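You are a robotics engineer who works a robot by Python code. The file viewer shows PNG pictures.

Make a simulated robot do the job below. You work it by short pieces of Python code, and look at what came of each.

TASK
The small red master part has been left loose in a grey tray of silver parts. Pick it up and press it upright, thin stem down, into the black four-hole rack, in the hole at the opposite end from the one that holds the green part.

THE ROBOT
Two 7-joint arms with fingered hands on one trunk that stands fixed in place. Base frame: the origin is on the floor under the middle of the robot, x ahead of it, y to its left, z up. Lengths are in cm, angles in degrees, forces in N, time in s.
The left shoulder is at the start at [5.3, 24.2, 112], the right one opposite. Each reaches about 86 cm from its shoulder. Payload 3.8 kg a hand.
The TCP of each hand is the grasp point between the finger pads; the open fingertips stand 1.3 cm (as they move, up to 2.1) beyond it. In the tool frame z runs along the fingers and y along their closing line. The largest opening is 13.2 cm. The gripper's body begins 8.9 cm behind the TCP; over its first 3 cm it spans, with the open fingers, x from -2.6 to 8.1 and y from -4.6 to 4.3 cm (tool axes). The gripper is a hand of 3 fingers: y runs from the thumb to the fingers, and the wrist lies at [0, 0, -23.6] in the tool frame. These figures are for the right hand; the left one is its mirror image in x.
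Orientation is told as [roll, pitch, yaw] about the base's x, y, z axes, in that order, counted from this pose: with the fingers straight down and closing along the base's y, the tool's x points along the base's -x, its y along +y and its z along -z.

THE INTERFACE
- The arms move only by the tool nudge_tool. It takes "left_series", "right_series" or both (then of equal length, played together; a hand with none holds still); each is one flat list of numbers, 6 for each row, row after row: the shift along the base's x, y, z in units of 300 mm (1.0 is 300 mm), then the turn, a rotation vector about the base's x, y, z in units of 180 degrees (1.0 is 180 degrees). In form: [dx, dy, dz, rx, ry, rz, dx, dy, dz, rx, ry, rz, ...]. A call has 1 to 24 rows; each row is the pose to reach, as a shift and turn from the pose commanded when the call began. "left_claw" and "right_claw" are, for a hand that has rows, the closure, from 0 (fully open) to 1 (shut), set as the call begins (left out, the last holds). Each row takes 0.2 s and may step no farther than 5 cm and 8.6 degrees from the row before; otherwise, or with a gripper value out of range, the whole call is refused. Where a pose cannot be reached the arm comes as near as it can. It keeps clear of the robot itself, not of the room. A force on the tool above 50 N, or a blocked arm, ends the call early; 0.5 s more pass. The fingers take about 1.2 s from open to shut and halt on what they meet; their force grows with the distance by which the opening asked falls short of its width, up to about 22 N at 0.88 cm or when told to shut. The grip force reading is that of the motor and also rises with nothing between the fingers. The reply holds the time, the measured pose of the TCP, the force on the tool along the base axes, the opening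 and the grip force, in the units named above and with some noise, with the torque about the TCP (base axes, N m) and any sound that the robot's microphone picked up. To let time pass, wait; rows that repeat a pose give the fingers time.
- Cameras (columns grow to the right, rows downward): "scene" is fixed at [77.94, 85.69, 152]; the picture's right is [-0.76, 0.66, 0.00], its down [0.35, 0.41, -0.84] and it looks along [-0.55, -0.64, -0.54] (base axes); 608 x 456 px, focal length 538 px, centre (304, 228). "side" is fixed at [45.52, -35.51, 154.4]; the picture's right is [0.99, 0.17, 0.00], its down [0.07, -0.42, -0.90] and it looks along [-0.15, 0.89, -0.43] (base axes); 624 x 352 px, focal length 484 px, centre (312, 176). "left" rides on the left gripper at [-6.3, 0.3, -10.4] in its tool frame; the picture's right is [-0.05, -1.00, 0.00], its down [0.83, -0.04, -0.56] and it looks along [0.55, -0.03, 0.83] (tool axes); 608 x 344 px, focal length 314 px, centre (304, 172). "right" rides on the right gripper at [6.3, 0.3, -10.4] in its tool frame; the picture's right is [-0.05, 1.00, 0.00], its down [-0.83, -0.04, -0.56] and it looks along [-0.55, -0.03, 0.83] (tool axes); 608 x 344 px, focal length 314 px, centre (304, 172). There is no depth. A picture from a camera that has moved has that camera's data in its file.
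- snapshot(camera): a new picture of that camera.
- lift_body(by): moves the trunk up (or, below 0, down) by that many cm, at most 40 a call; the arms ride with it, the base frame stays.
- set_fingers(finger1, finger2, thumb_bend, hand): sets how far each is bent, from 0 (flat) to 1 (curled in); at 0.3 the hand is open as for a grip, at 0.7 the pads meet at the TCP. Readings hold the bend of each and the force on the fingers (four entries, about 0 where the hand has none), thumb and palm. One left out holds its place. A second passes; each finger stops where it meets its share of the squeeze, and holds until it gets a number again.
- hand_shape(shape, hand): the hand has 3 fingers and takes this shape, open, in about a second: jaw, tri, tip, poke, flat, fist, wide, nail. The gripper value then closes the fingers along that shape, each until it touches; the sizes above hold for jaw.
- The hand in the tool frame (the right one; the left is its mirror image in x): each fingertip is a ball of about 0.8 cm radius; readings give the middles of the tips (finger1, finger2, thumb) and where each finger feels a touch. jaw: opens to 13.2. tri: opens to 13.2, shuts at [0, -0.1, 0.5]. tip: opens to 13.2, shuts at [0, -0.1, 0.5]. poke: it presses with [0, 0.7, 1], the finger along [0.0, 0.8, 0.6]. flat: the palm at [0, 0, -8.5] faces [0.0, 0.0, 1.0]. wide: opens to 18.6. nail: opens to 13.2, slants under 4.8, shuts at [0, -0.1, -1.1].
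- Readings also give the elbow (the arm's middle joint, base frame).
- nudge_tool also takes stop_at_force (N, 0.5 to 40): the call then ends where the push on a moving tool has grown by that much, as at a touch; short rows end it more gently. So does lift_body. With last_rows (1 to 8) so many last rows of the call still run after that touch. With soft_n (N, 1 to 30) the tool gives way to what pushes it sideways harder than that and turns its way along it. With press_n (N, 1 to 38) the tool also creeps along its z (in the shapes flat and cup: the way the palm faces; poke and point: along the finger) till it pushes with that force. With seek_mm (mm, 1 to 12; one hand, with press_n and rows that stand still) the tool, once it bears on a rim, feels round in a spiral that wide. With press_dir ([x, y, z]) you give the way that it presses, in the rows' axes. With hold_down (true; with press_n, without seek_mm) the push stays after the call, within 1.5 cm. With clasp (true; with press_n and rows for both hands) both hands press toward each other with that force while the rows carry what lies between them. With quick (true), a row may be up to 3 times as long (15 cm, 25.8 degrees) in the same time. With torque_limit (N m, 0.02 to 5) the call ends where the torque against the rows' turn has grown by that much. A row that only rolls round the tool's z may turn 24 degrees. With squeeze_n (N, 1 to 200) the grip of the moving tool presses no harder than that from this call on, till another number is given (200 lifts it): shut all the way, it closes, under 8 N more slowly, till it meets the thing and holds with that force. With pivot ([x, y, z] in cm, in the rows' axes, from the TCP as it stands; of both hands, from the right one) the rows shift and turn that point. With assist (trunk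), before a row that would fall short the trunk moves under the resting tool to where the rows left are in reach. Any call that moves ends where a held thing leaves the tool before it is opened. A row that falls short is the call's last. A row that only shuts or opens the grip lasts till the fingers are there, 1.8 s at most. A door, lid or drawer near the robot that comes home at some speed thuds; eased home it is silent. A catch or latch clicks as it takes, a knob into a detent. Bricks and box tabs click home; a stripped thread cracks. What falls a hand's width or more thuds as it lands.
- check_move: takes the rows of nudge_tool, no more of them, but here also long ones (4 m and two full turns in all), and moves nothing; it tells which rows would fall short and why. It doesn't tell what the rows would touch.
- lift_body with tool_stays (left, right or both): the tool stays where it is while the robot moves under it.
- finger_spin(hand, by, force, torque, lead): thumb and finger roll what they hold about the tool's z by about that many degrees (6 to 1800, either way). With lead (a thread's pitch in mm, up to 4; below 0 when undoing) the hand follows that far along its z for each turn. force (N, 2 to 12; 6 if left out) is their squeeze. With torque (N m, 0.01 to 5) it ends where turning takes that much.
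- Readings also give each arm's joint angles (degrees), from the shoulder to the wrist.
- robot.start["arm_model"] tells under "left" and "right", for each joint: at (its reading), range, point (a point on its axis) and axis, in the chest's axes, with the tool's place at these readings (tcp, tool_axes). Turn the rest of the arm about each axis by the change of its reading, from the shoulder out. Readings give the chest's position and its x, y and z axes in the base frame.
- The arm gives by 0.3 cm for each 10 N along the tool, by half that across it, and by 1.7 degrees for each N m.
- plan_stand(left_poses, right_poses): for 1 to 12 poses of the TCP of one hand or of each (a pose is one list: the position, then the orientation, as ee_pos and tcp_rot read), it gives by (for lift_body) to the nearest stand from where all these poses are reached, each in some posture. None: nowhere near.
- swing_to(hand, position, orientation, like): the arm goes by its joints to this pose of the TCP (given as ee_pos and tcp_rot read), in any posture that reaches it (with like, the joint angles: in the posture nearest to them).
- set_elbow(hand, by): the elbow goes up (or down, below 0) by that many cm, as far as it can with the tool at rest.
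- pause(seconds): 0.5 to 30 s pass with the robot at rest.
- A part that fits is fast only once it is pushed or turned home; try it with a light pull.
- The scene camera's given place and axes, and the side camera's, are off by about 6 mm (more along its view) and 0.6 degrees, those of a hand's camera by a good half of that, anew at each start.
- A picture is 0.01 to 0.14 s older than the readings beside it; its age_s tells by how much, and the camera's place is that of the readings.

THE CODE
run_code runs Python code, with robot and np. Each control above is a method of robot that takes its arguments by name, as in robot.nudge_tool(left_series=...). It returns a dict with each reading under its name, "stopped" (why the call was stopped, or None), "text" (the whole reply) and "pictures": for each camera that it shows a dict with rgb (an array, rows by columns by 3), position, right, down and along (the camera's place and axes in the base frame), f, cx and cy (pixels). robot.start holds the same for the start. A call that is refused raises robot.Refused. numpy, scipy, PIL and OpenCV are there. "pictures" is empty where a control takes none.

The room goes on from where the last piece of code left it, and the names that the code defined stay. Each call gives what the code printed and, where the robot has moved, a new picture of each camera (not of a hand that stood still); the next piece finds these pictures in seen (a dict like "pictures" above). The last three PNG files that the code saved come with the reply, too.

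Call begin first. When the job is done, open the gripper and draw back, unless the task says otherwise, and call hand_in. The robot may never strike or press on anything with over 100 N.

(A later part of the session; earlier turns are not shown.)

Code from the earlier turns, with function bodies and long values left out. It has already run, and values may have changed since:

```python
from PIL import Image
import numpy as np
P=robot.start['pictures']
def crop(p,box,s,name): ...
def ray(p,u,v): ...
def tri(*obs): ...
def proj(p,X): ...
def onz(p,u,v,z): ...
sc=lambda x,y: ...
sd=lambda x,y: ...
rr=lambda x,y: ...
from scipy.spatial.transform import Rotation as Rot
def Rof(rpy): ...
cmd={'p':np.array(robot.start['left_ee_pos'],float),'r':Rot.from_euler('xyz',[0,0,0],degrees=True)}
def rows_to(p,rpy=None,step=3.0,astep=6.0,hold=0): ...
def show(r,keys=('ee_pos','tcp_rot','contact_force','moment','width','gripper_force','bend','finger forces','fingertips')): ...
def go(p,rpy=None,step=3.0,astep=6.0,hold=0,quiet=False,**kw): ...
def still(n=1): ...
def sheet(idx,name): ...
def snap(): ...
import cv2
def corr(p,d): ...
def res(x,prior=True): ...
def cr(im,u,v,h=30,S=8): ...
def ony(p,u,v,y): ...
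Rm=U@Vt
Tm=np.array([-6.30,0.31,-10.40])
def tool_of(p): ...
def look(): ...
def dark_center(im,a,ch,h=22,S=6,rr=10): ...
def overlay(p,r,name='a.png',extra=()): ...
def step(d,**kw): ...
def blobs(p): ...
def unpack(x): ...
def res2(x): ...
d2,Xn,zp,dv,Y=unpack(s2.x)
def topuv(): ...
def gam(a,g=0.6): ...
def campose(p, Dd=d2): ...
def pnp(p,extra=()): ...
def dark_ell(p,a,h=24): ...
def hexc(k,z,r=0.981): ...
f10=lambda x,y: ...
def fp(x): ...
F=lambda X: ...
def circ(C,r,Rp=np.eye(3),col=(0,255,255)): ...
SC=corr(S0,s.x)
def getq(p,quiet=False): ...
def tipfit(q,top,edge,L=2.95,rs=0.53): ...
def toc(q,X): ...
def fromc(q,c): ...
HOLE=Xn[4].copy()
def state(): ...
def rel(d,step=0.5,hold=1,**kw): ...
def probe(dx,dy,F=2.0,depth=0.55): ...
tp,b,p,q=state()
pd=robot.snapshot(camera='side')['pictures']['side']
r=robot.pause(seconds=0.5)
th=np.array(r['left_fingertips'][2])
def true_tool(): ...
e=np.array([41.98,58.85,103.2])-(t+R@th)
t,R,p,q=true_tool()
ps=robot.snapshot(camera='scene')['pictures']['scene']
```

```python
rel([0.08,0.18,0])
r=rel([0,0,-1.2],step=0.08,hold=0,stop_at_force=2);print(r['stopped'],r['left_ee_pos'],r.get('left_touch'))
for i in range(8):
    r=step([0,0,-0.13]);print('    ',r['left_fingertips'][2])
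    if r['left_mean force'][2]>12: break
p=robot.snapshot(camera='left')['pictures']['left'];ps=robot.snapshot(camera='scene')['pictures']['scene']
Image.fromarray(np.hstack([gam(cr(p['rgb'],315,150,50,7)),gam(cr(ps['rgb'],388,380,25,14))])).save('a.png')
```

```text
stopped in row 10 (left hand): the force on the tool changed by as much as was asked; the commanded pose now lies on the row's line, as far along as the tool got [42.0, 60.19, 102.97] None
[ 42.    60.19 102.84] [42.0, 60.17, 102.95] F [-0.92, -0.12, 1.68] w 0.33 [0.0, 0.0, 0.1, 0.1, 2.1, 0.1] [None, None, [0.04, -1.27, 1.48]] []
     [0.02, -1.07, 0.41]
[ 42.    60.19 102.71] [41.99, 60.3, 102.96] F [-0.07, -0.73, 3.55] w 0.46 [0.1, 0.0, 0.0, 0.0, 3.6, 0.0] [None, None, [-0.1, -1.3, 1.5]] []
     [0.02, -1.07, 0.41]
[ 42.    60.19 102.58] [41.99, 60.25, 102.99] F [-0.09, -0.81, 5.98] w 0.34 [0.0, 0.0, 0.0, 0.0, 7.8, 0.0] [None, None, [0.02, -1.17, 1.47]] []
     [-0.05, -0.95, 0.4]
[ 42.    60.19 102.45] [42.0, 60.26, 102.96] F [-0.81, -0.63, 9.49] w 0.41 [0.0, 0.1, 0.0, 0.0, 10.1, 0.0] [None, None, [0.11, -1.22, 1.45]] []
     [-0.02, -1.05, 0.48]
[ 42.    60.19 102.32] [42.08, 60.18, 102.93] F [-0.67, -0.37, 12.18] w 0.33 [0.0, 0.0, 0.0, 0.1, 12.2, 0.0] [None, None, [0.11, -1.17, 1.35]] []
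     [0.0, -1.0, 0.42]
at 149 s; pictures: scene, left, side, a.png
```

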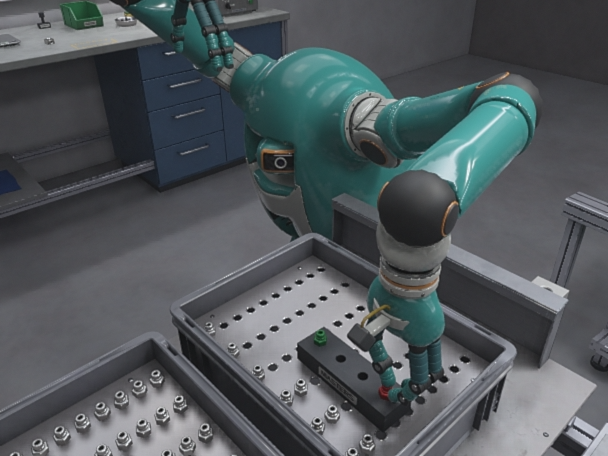

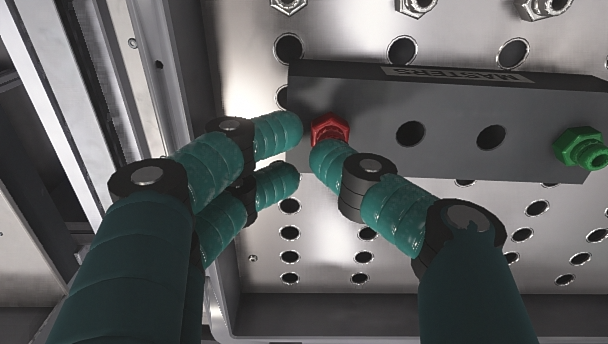

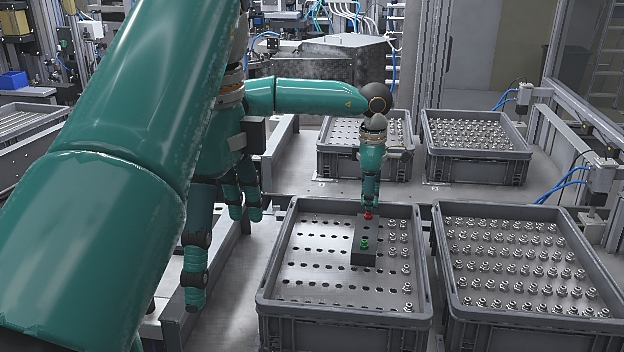

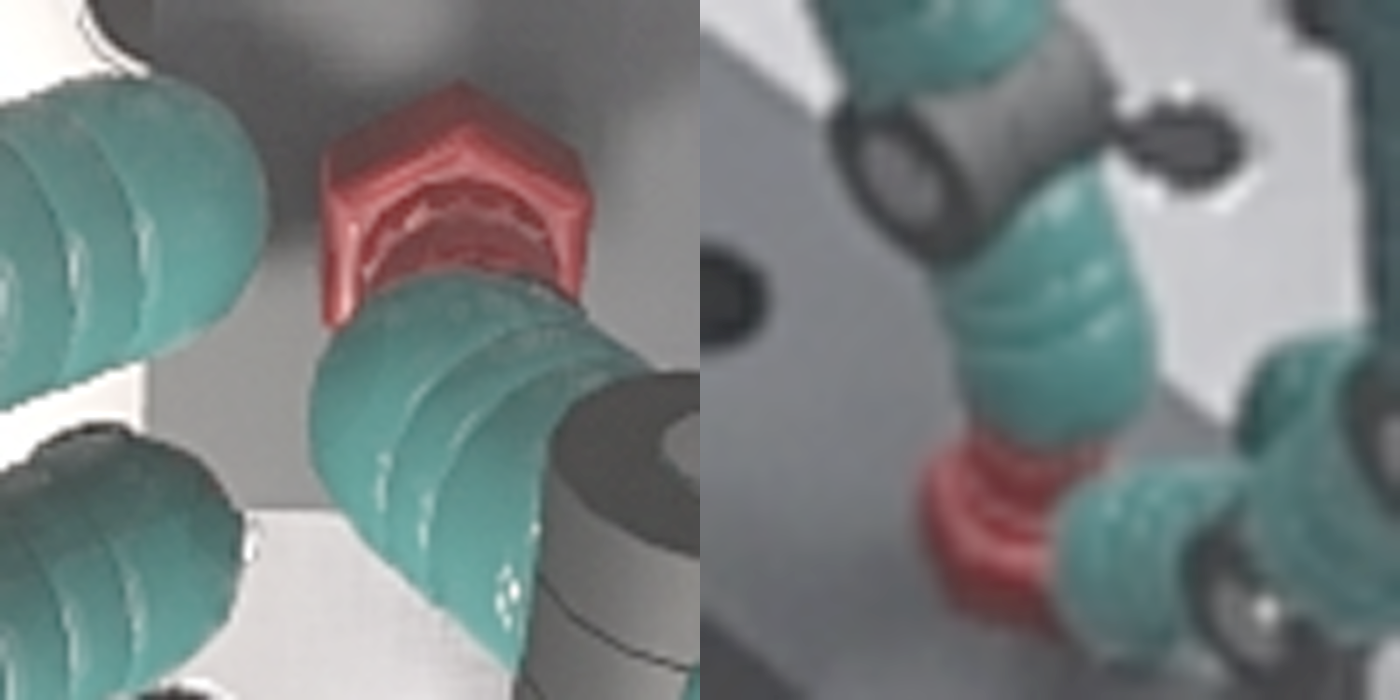

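```python
for i in range(4):
    r=step([0,0,-0.13])
    if r['left_mean force'][2]>19: break
rel([0,0,1.5],step=0.2);rel([0,0,3],step=0.6)
r=step([0,0,0],left_claw=0.5)
W=[];ims=[]
for y in (58.85,46.83):
    go([47.5,y-0.0,106],[0,15,0],step=2,astep=4,quiet=True,hold=1)
    robot.pause(seconds=0.5)
    p=robot.snapshot(camera='left')['pictures']['left'];q=corr(p,d2);W.append(p)
    u,v=proj(q,[41.96,y,100.6]);ims.append(gam(cr(p['rgb'],u,v,32,11)))
Image.fromarray(np.hstack(ims)).save('a.png')
```

```text
[ 42.    60.19 102.19] [42.13, 60.04, 102.82] F [-0.57, 0.57, 13.15] w 0.45 [0.1, 0.0, 0.0, 0.0, 12.9, 0.0] [None, None, [0.23, -1.16, 1.43]] []
[ 42.    60.19 102.06] [42.14, 60.04, 102.87] F [-1.61, 0.6, 16.83] w 0.32 [0.1, 0.0, 0.0, 0.1, 16.6, 0.0] [None, None, [0.15, -1.11, 1.35]] []
[ 42.    60.19 101.93] [42.05, 60.01, 102.85] F [-1.52, 1.29, 19.49] w 0.4 [0.0, 0.0, 0.0, 0.0, 19.9, 0.1] [None, None, [0.15, -1.06, 1.37]] []
[ 42.    60.19 106.43] [42.05, 60.2, 106.47] F [0.1, 0.1, -0.11] w 6.62 [0.0, 0.0, 0.1, 0.0, 0.0, 0.1] None []
at 160 s; pictures: scene, left, side, a.png
```

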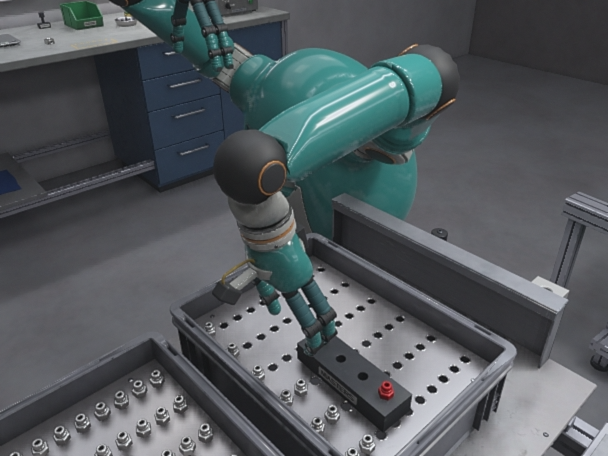

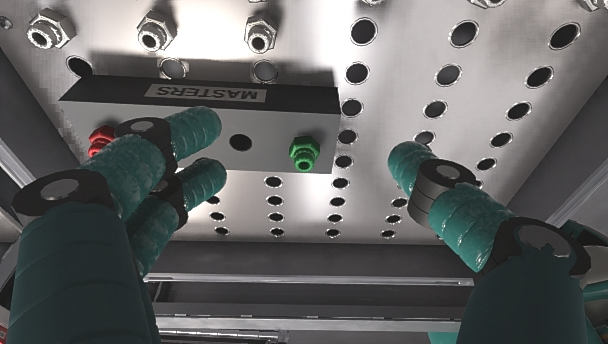

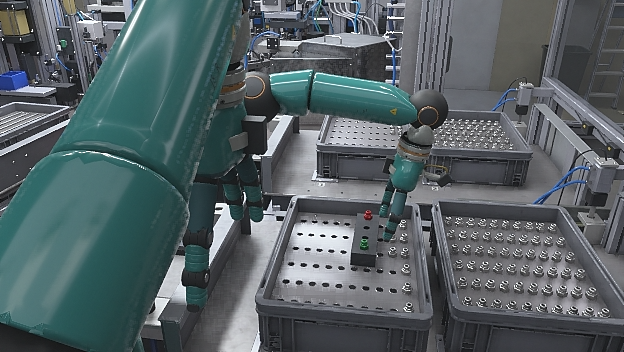

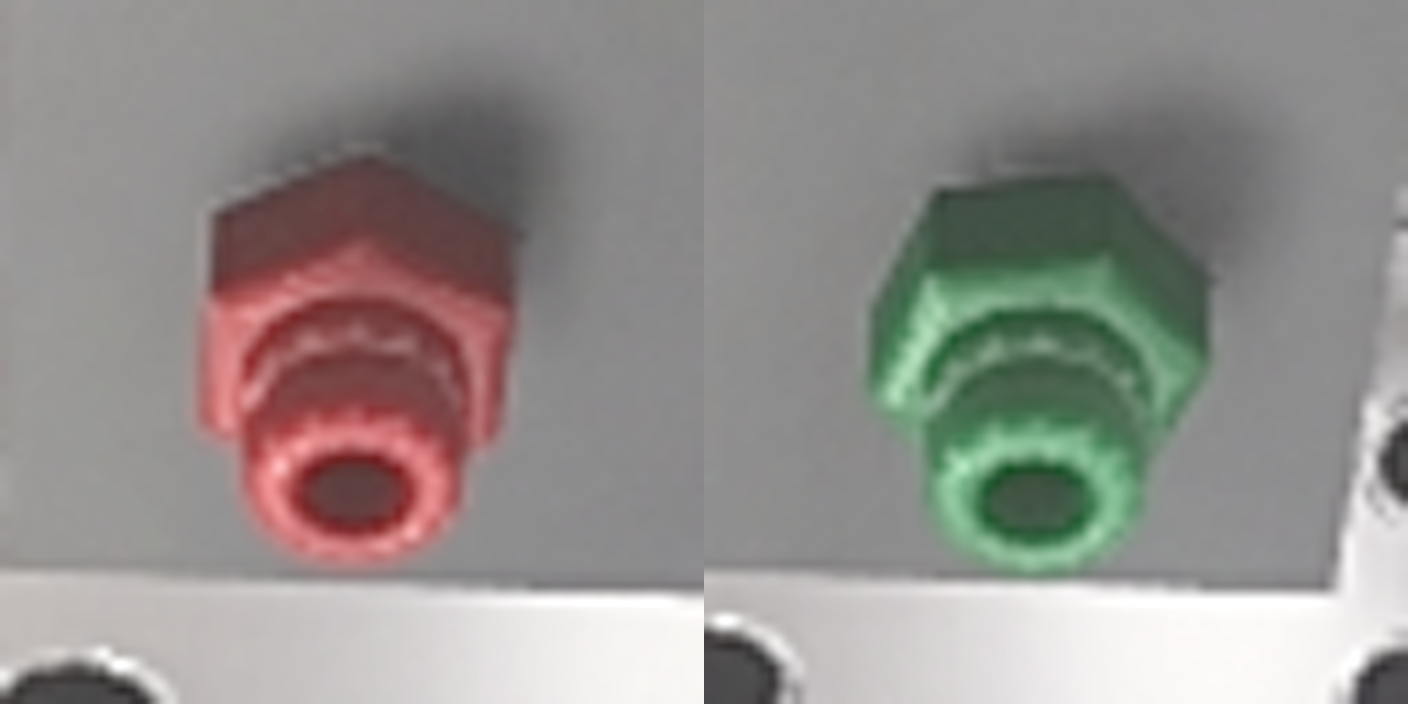

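```python
go([45,46,116],[0,0,0],step=2.5,astep=4,quiet=True)
r=go([32,35,124],[0,0,0],step=3,left_claw=0.0,squeeze_n=200,hold=2)
robot.pause(seconds=2)
ps=robot.snapshot(camera='scene')['pictures']['scene']
a=P['scene']['rgb'][225:456,160:530];b=ps['rgb'][225:456,160:530]
Image.fromarray(cv2.resize(np.vstack([a,b]),None,fx=2.6,fy=2.6,interpolation=cv2.INTER_CUBIC)).save('a.png')
```

```text
t 163.4 stopped: None
{'ee_pos': [30.98, 35.38, 124.09], 'tcp_rot': [0.1, -2.7, 0.1], 'contact_force': [0.3, 0.0, -0.4], 'moment': [0.02, -0.01, 0.01], 'width': 13.14, 'gripper_force': 0.0, 'bend': [0.3, 0.3, 0.3], 'finger forces': [0.1, 0.0, 0.0, 0.0, 0.1, 0.0], 'fingertips': [[-1.21, 7.42, 0.49], [1.19, 7.46, 0.52], [-0.03, -7.55, 0.36]]}
at 165 s; pictures: scene, left, side, a.png
```

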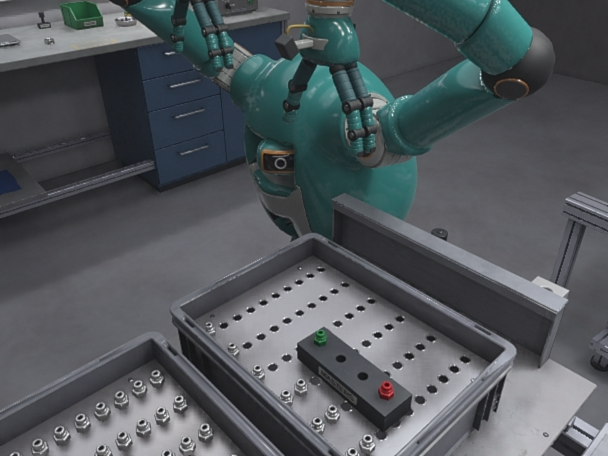

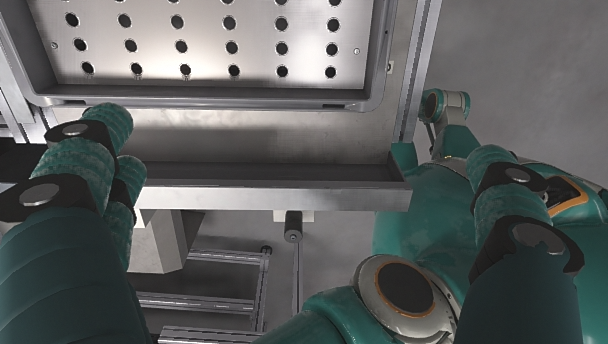

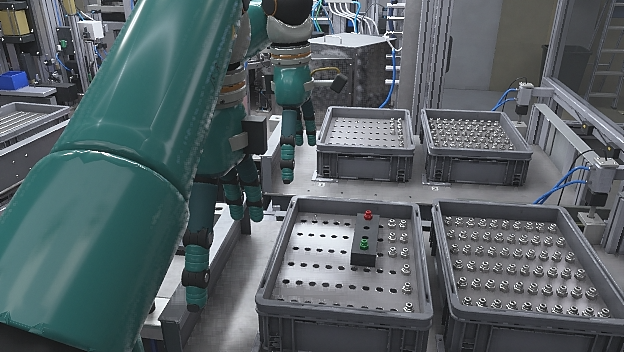

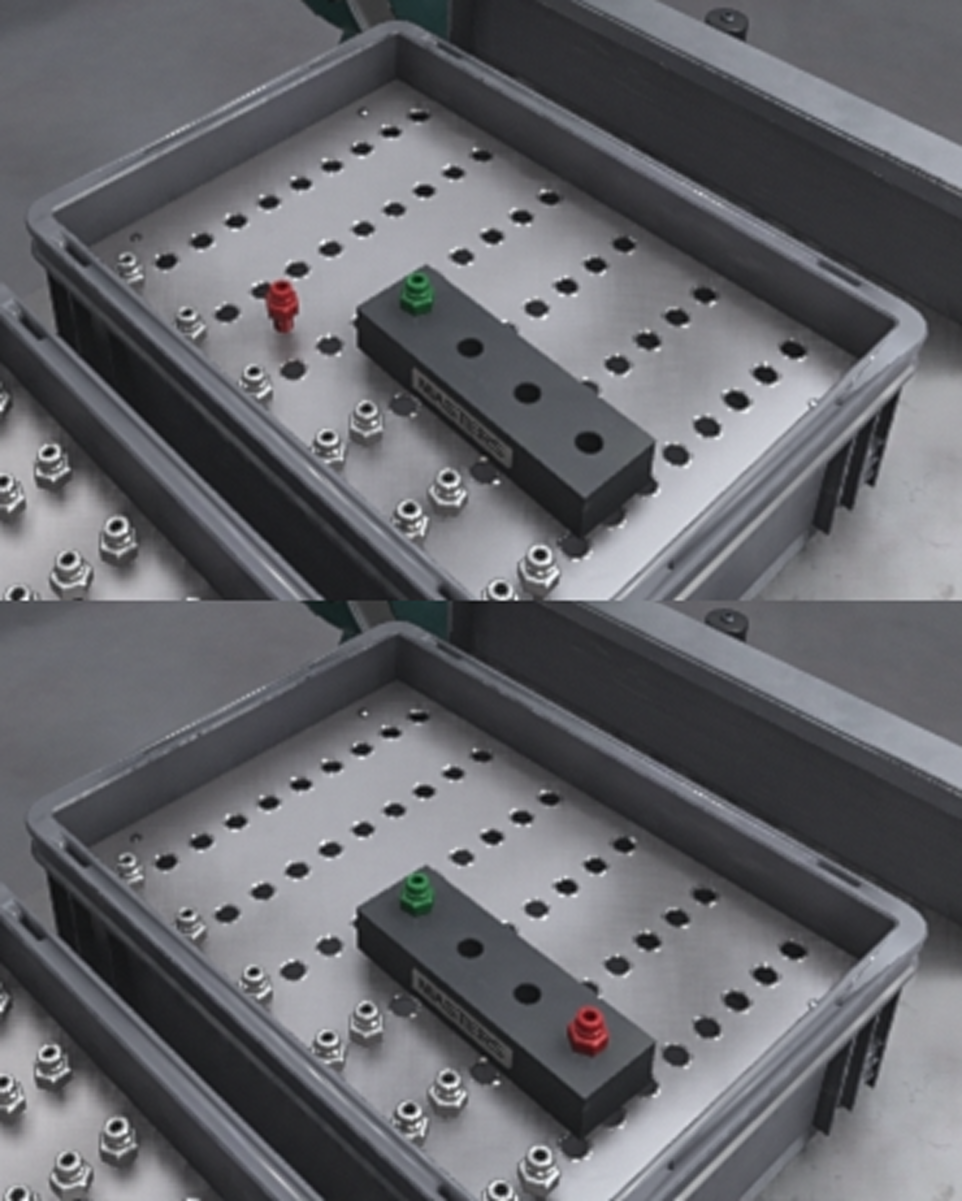

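Request:
hand_in()

```text
Handed in.
```

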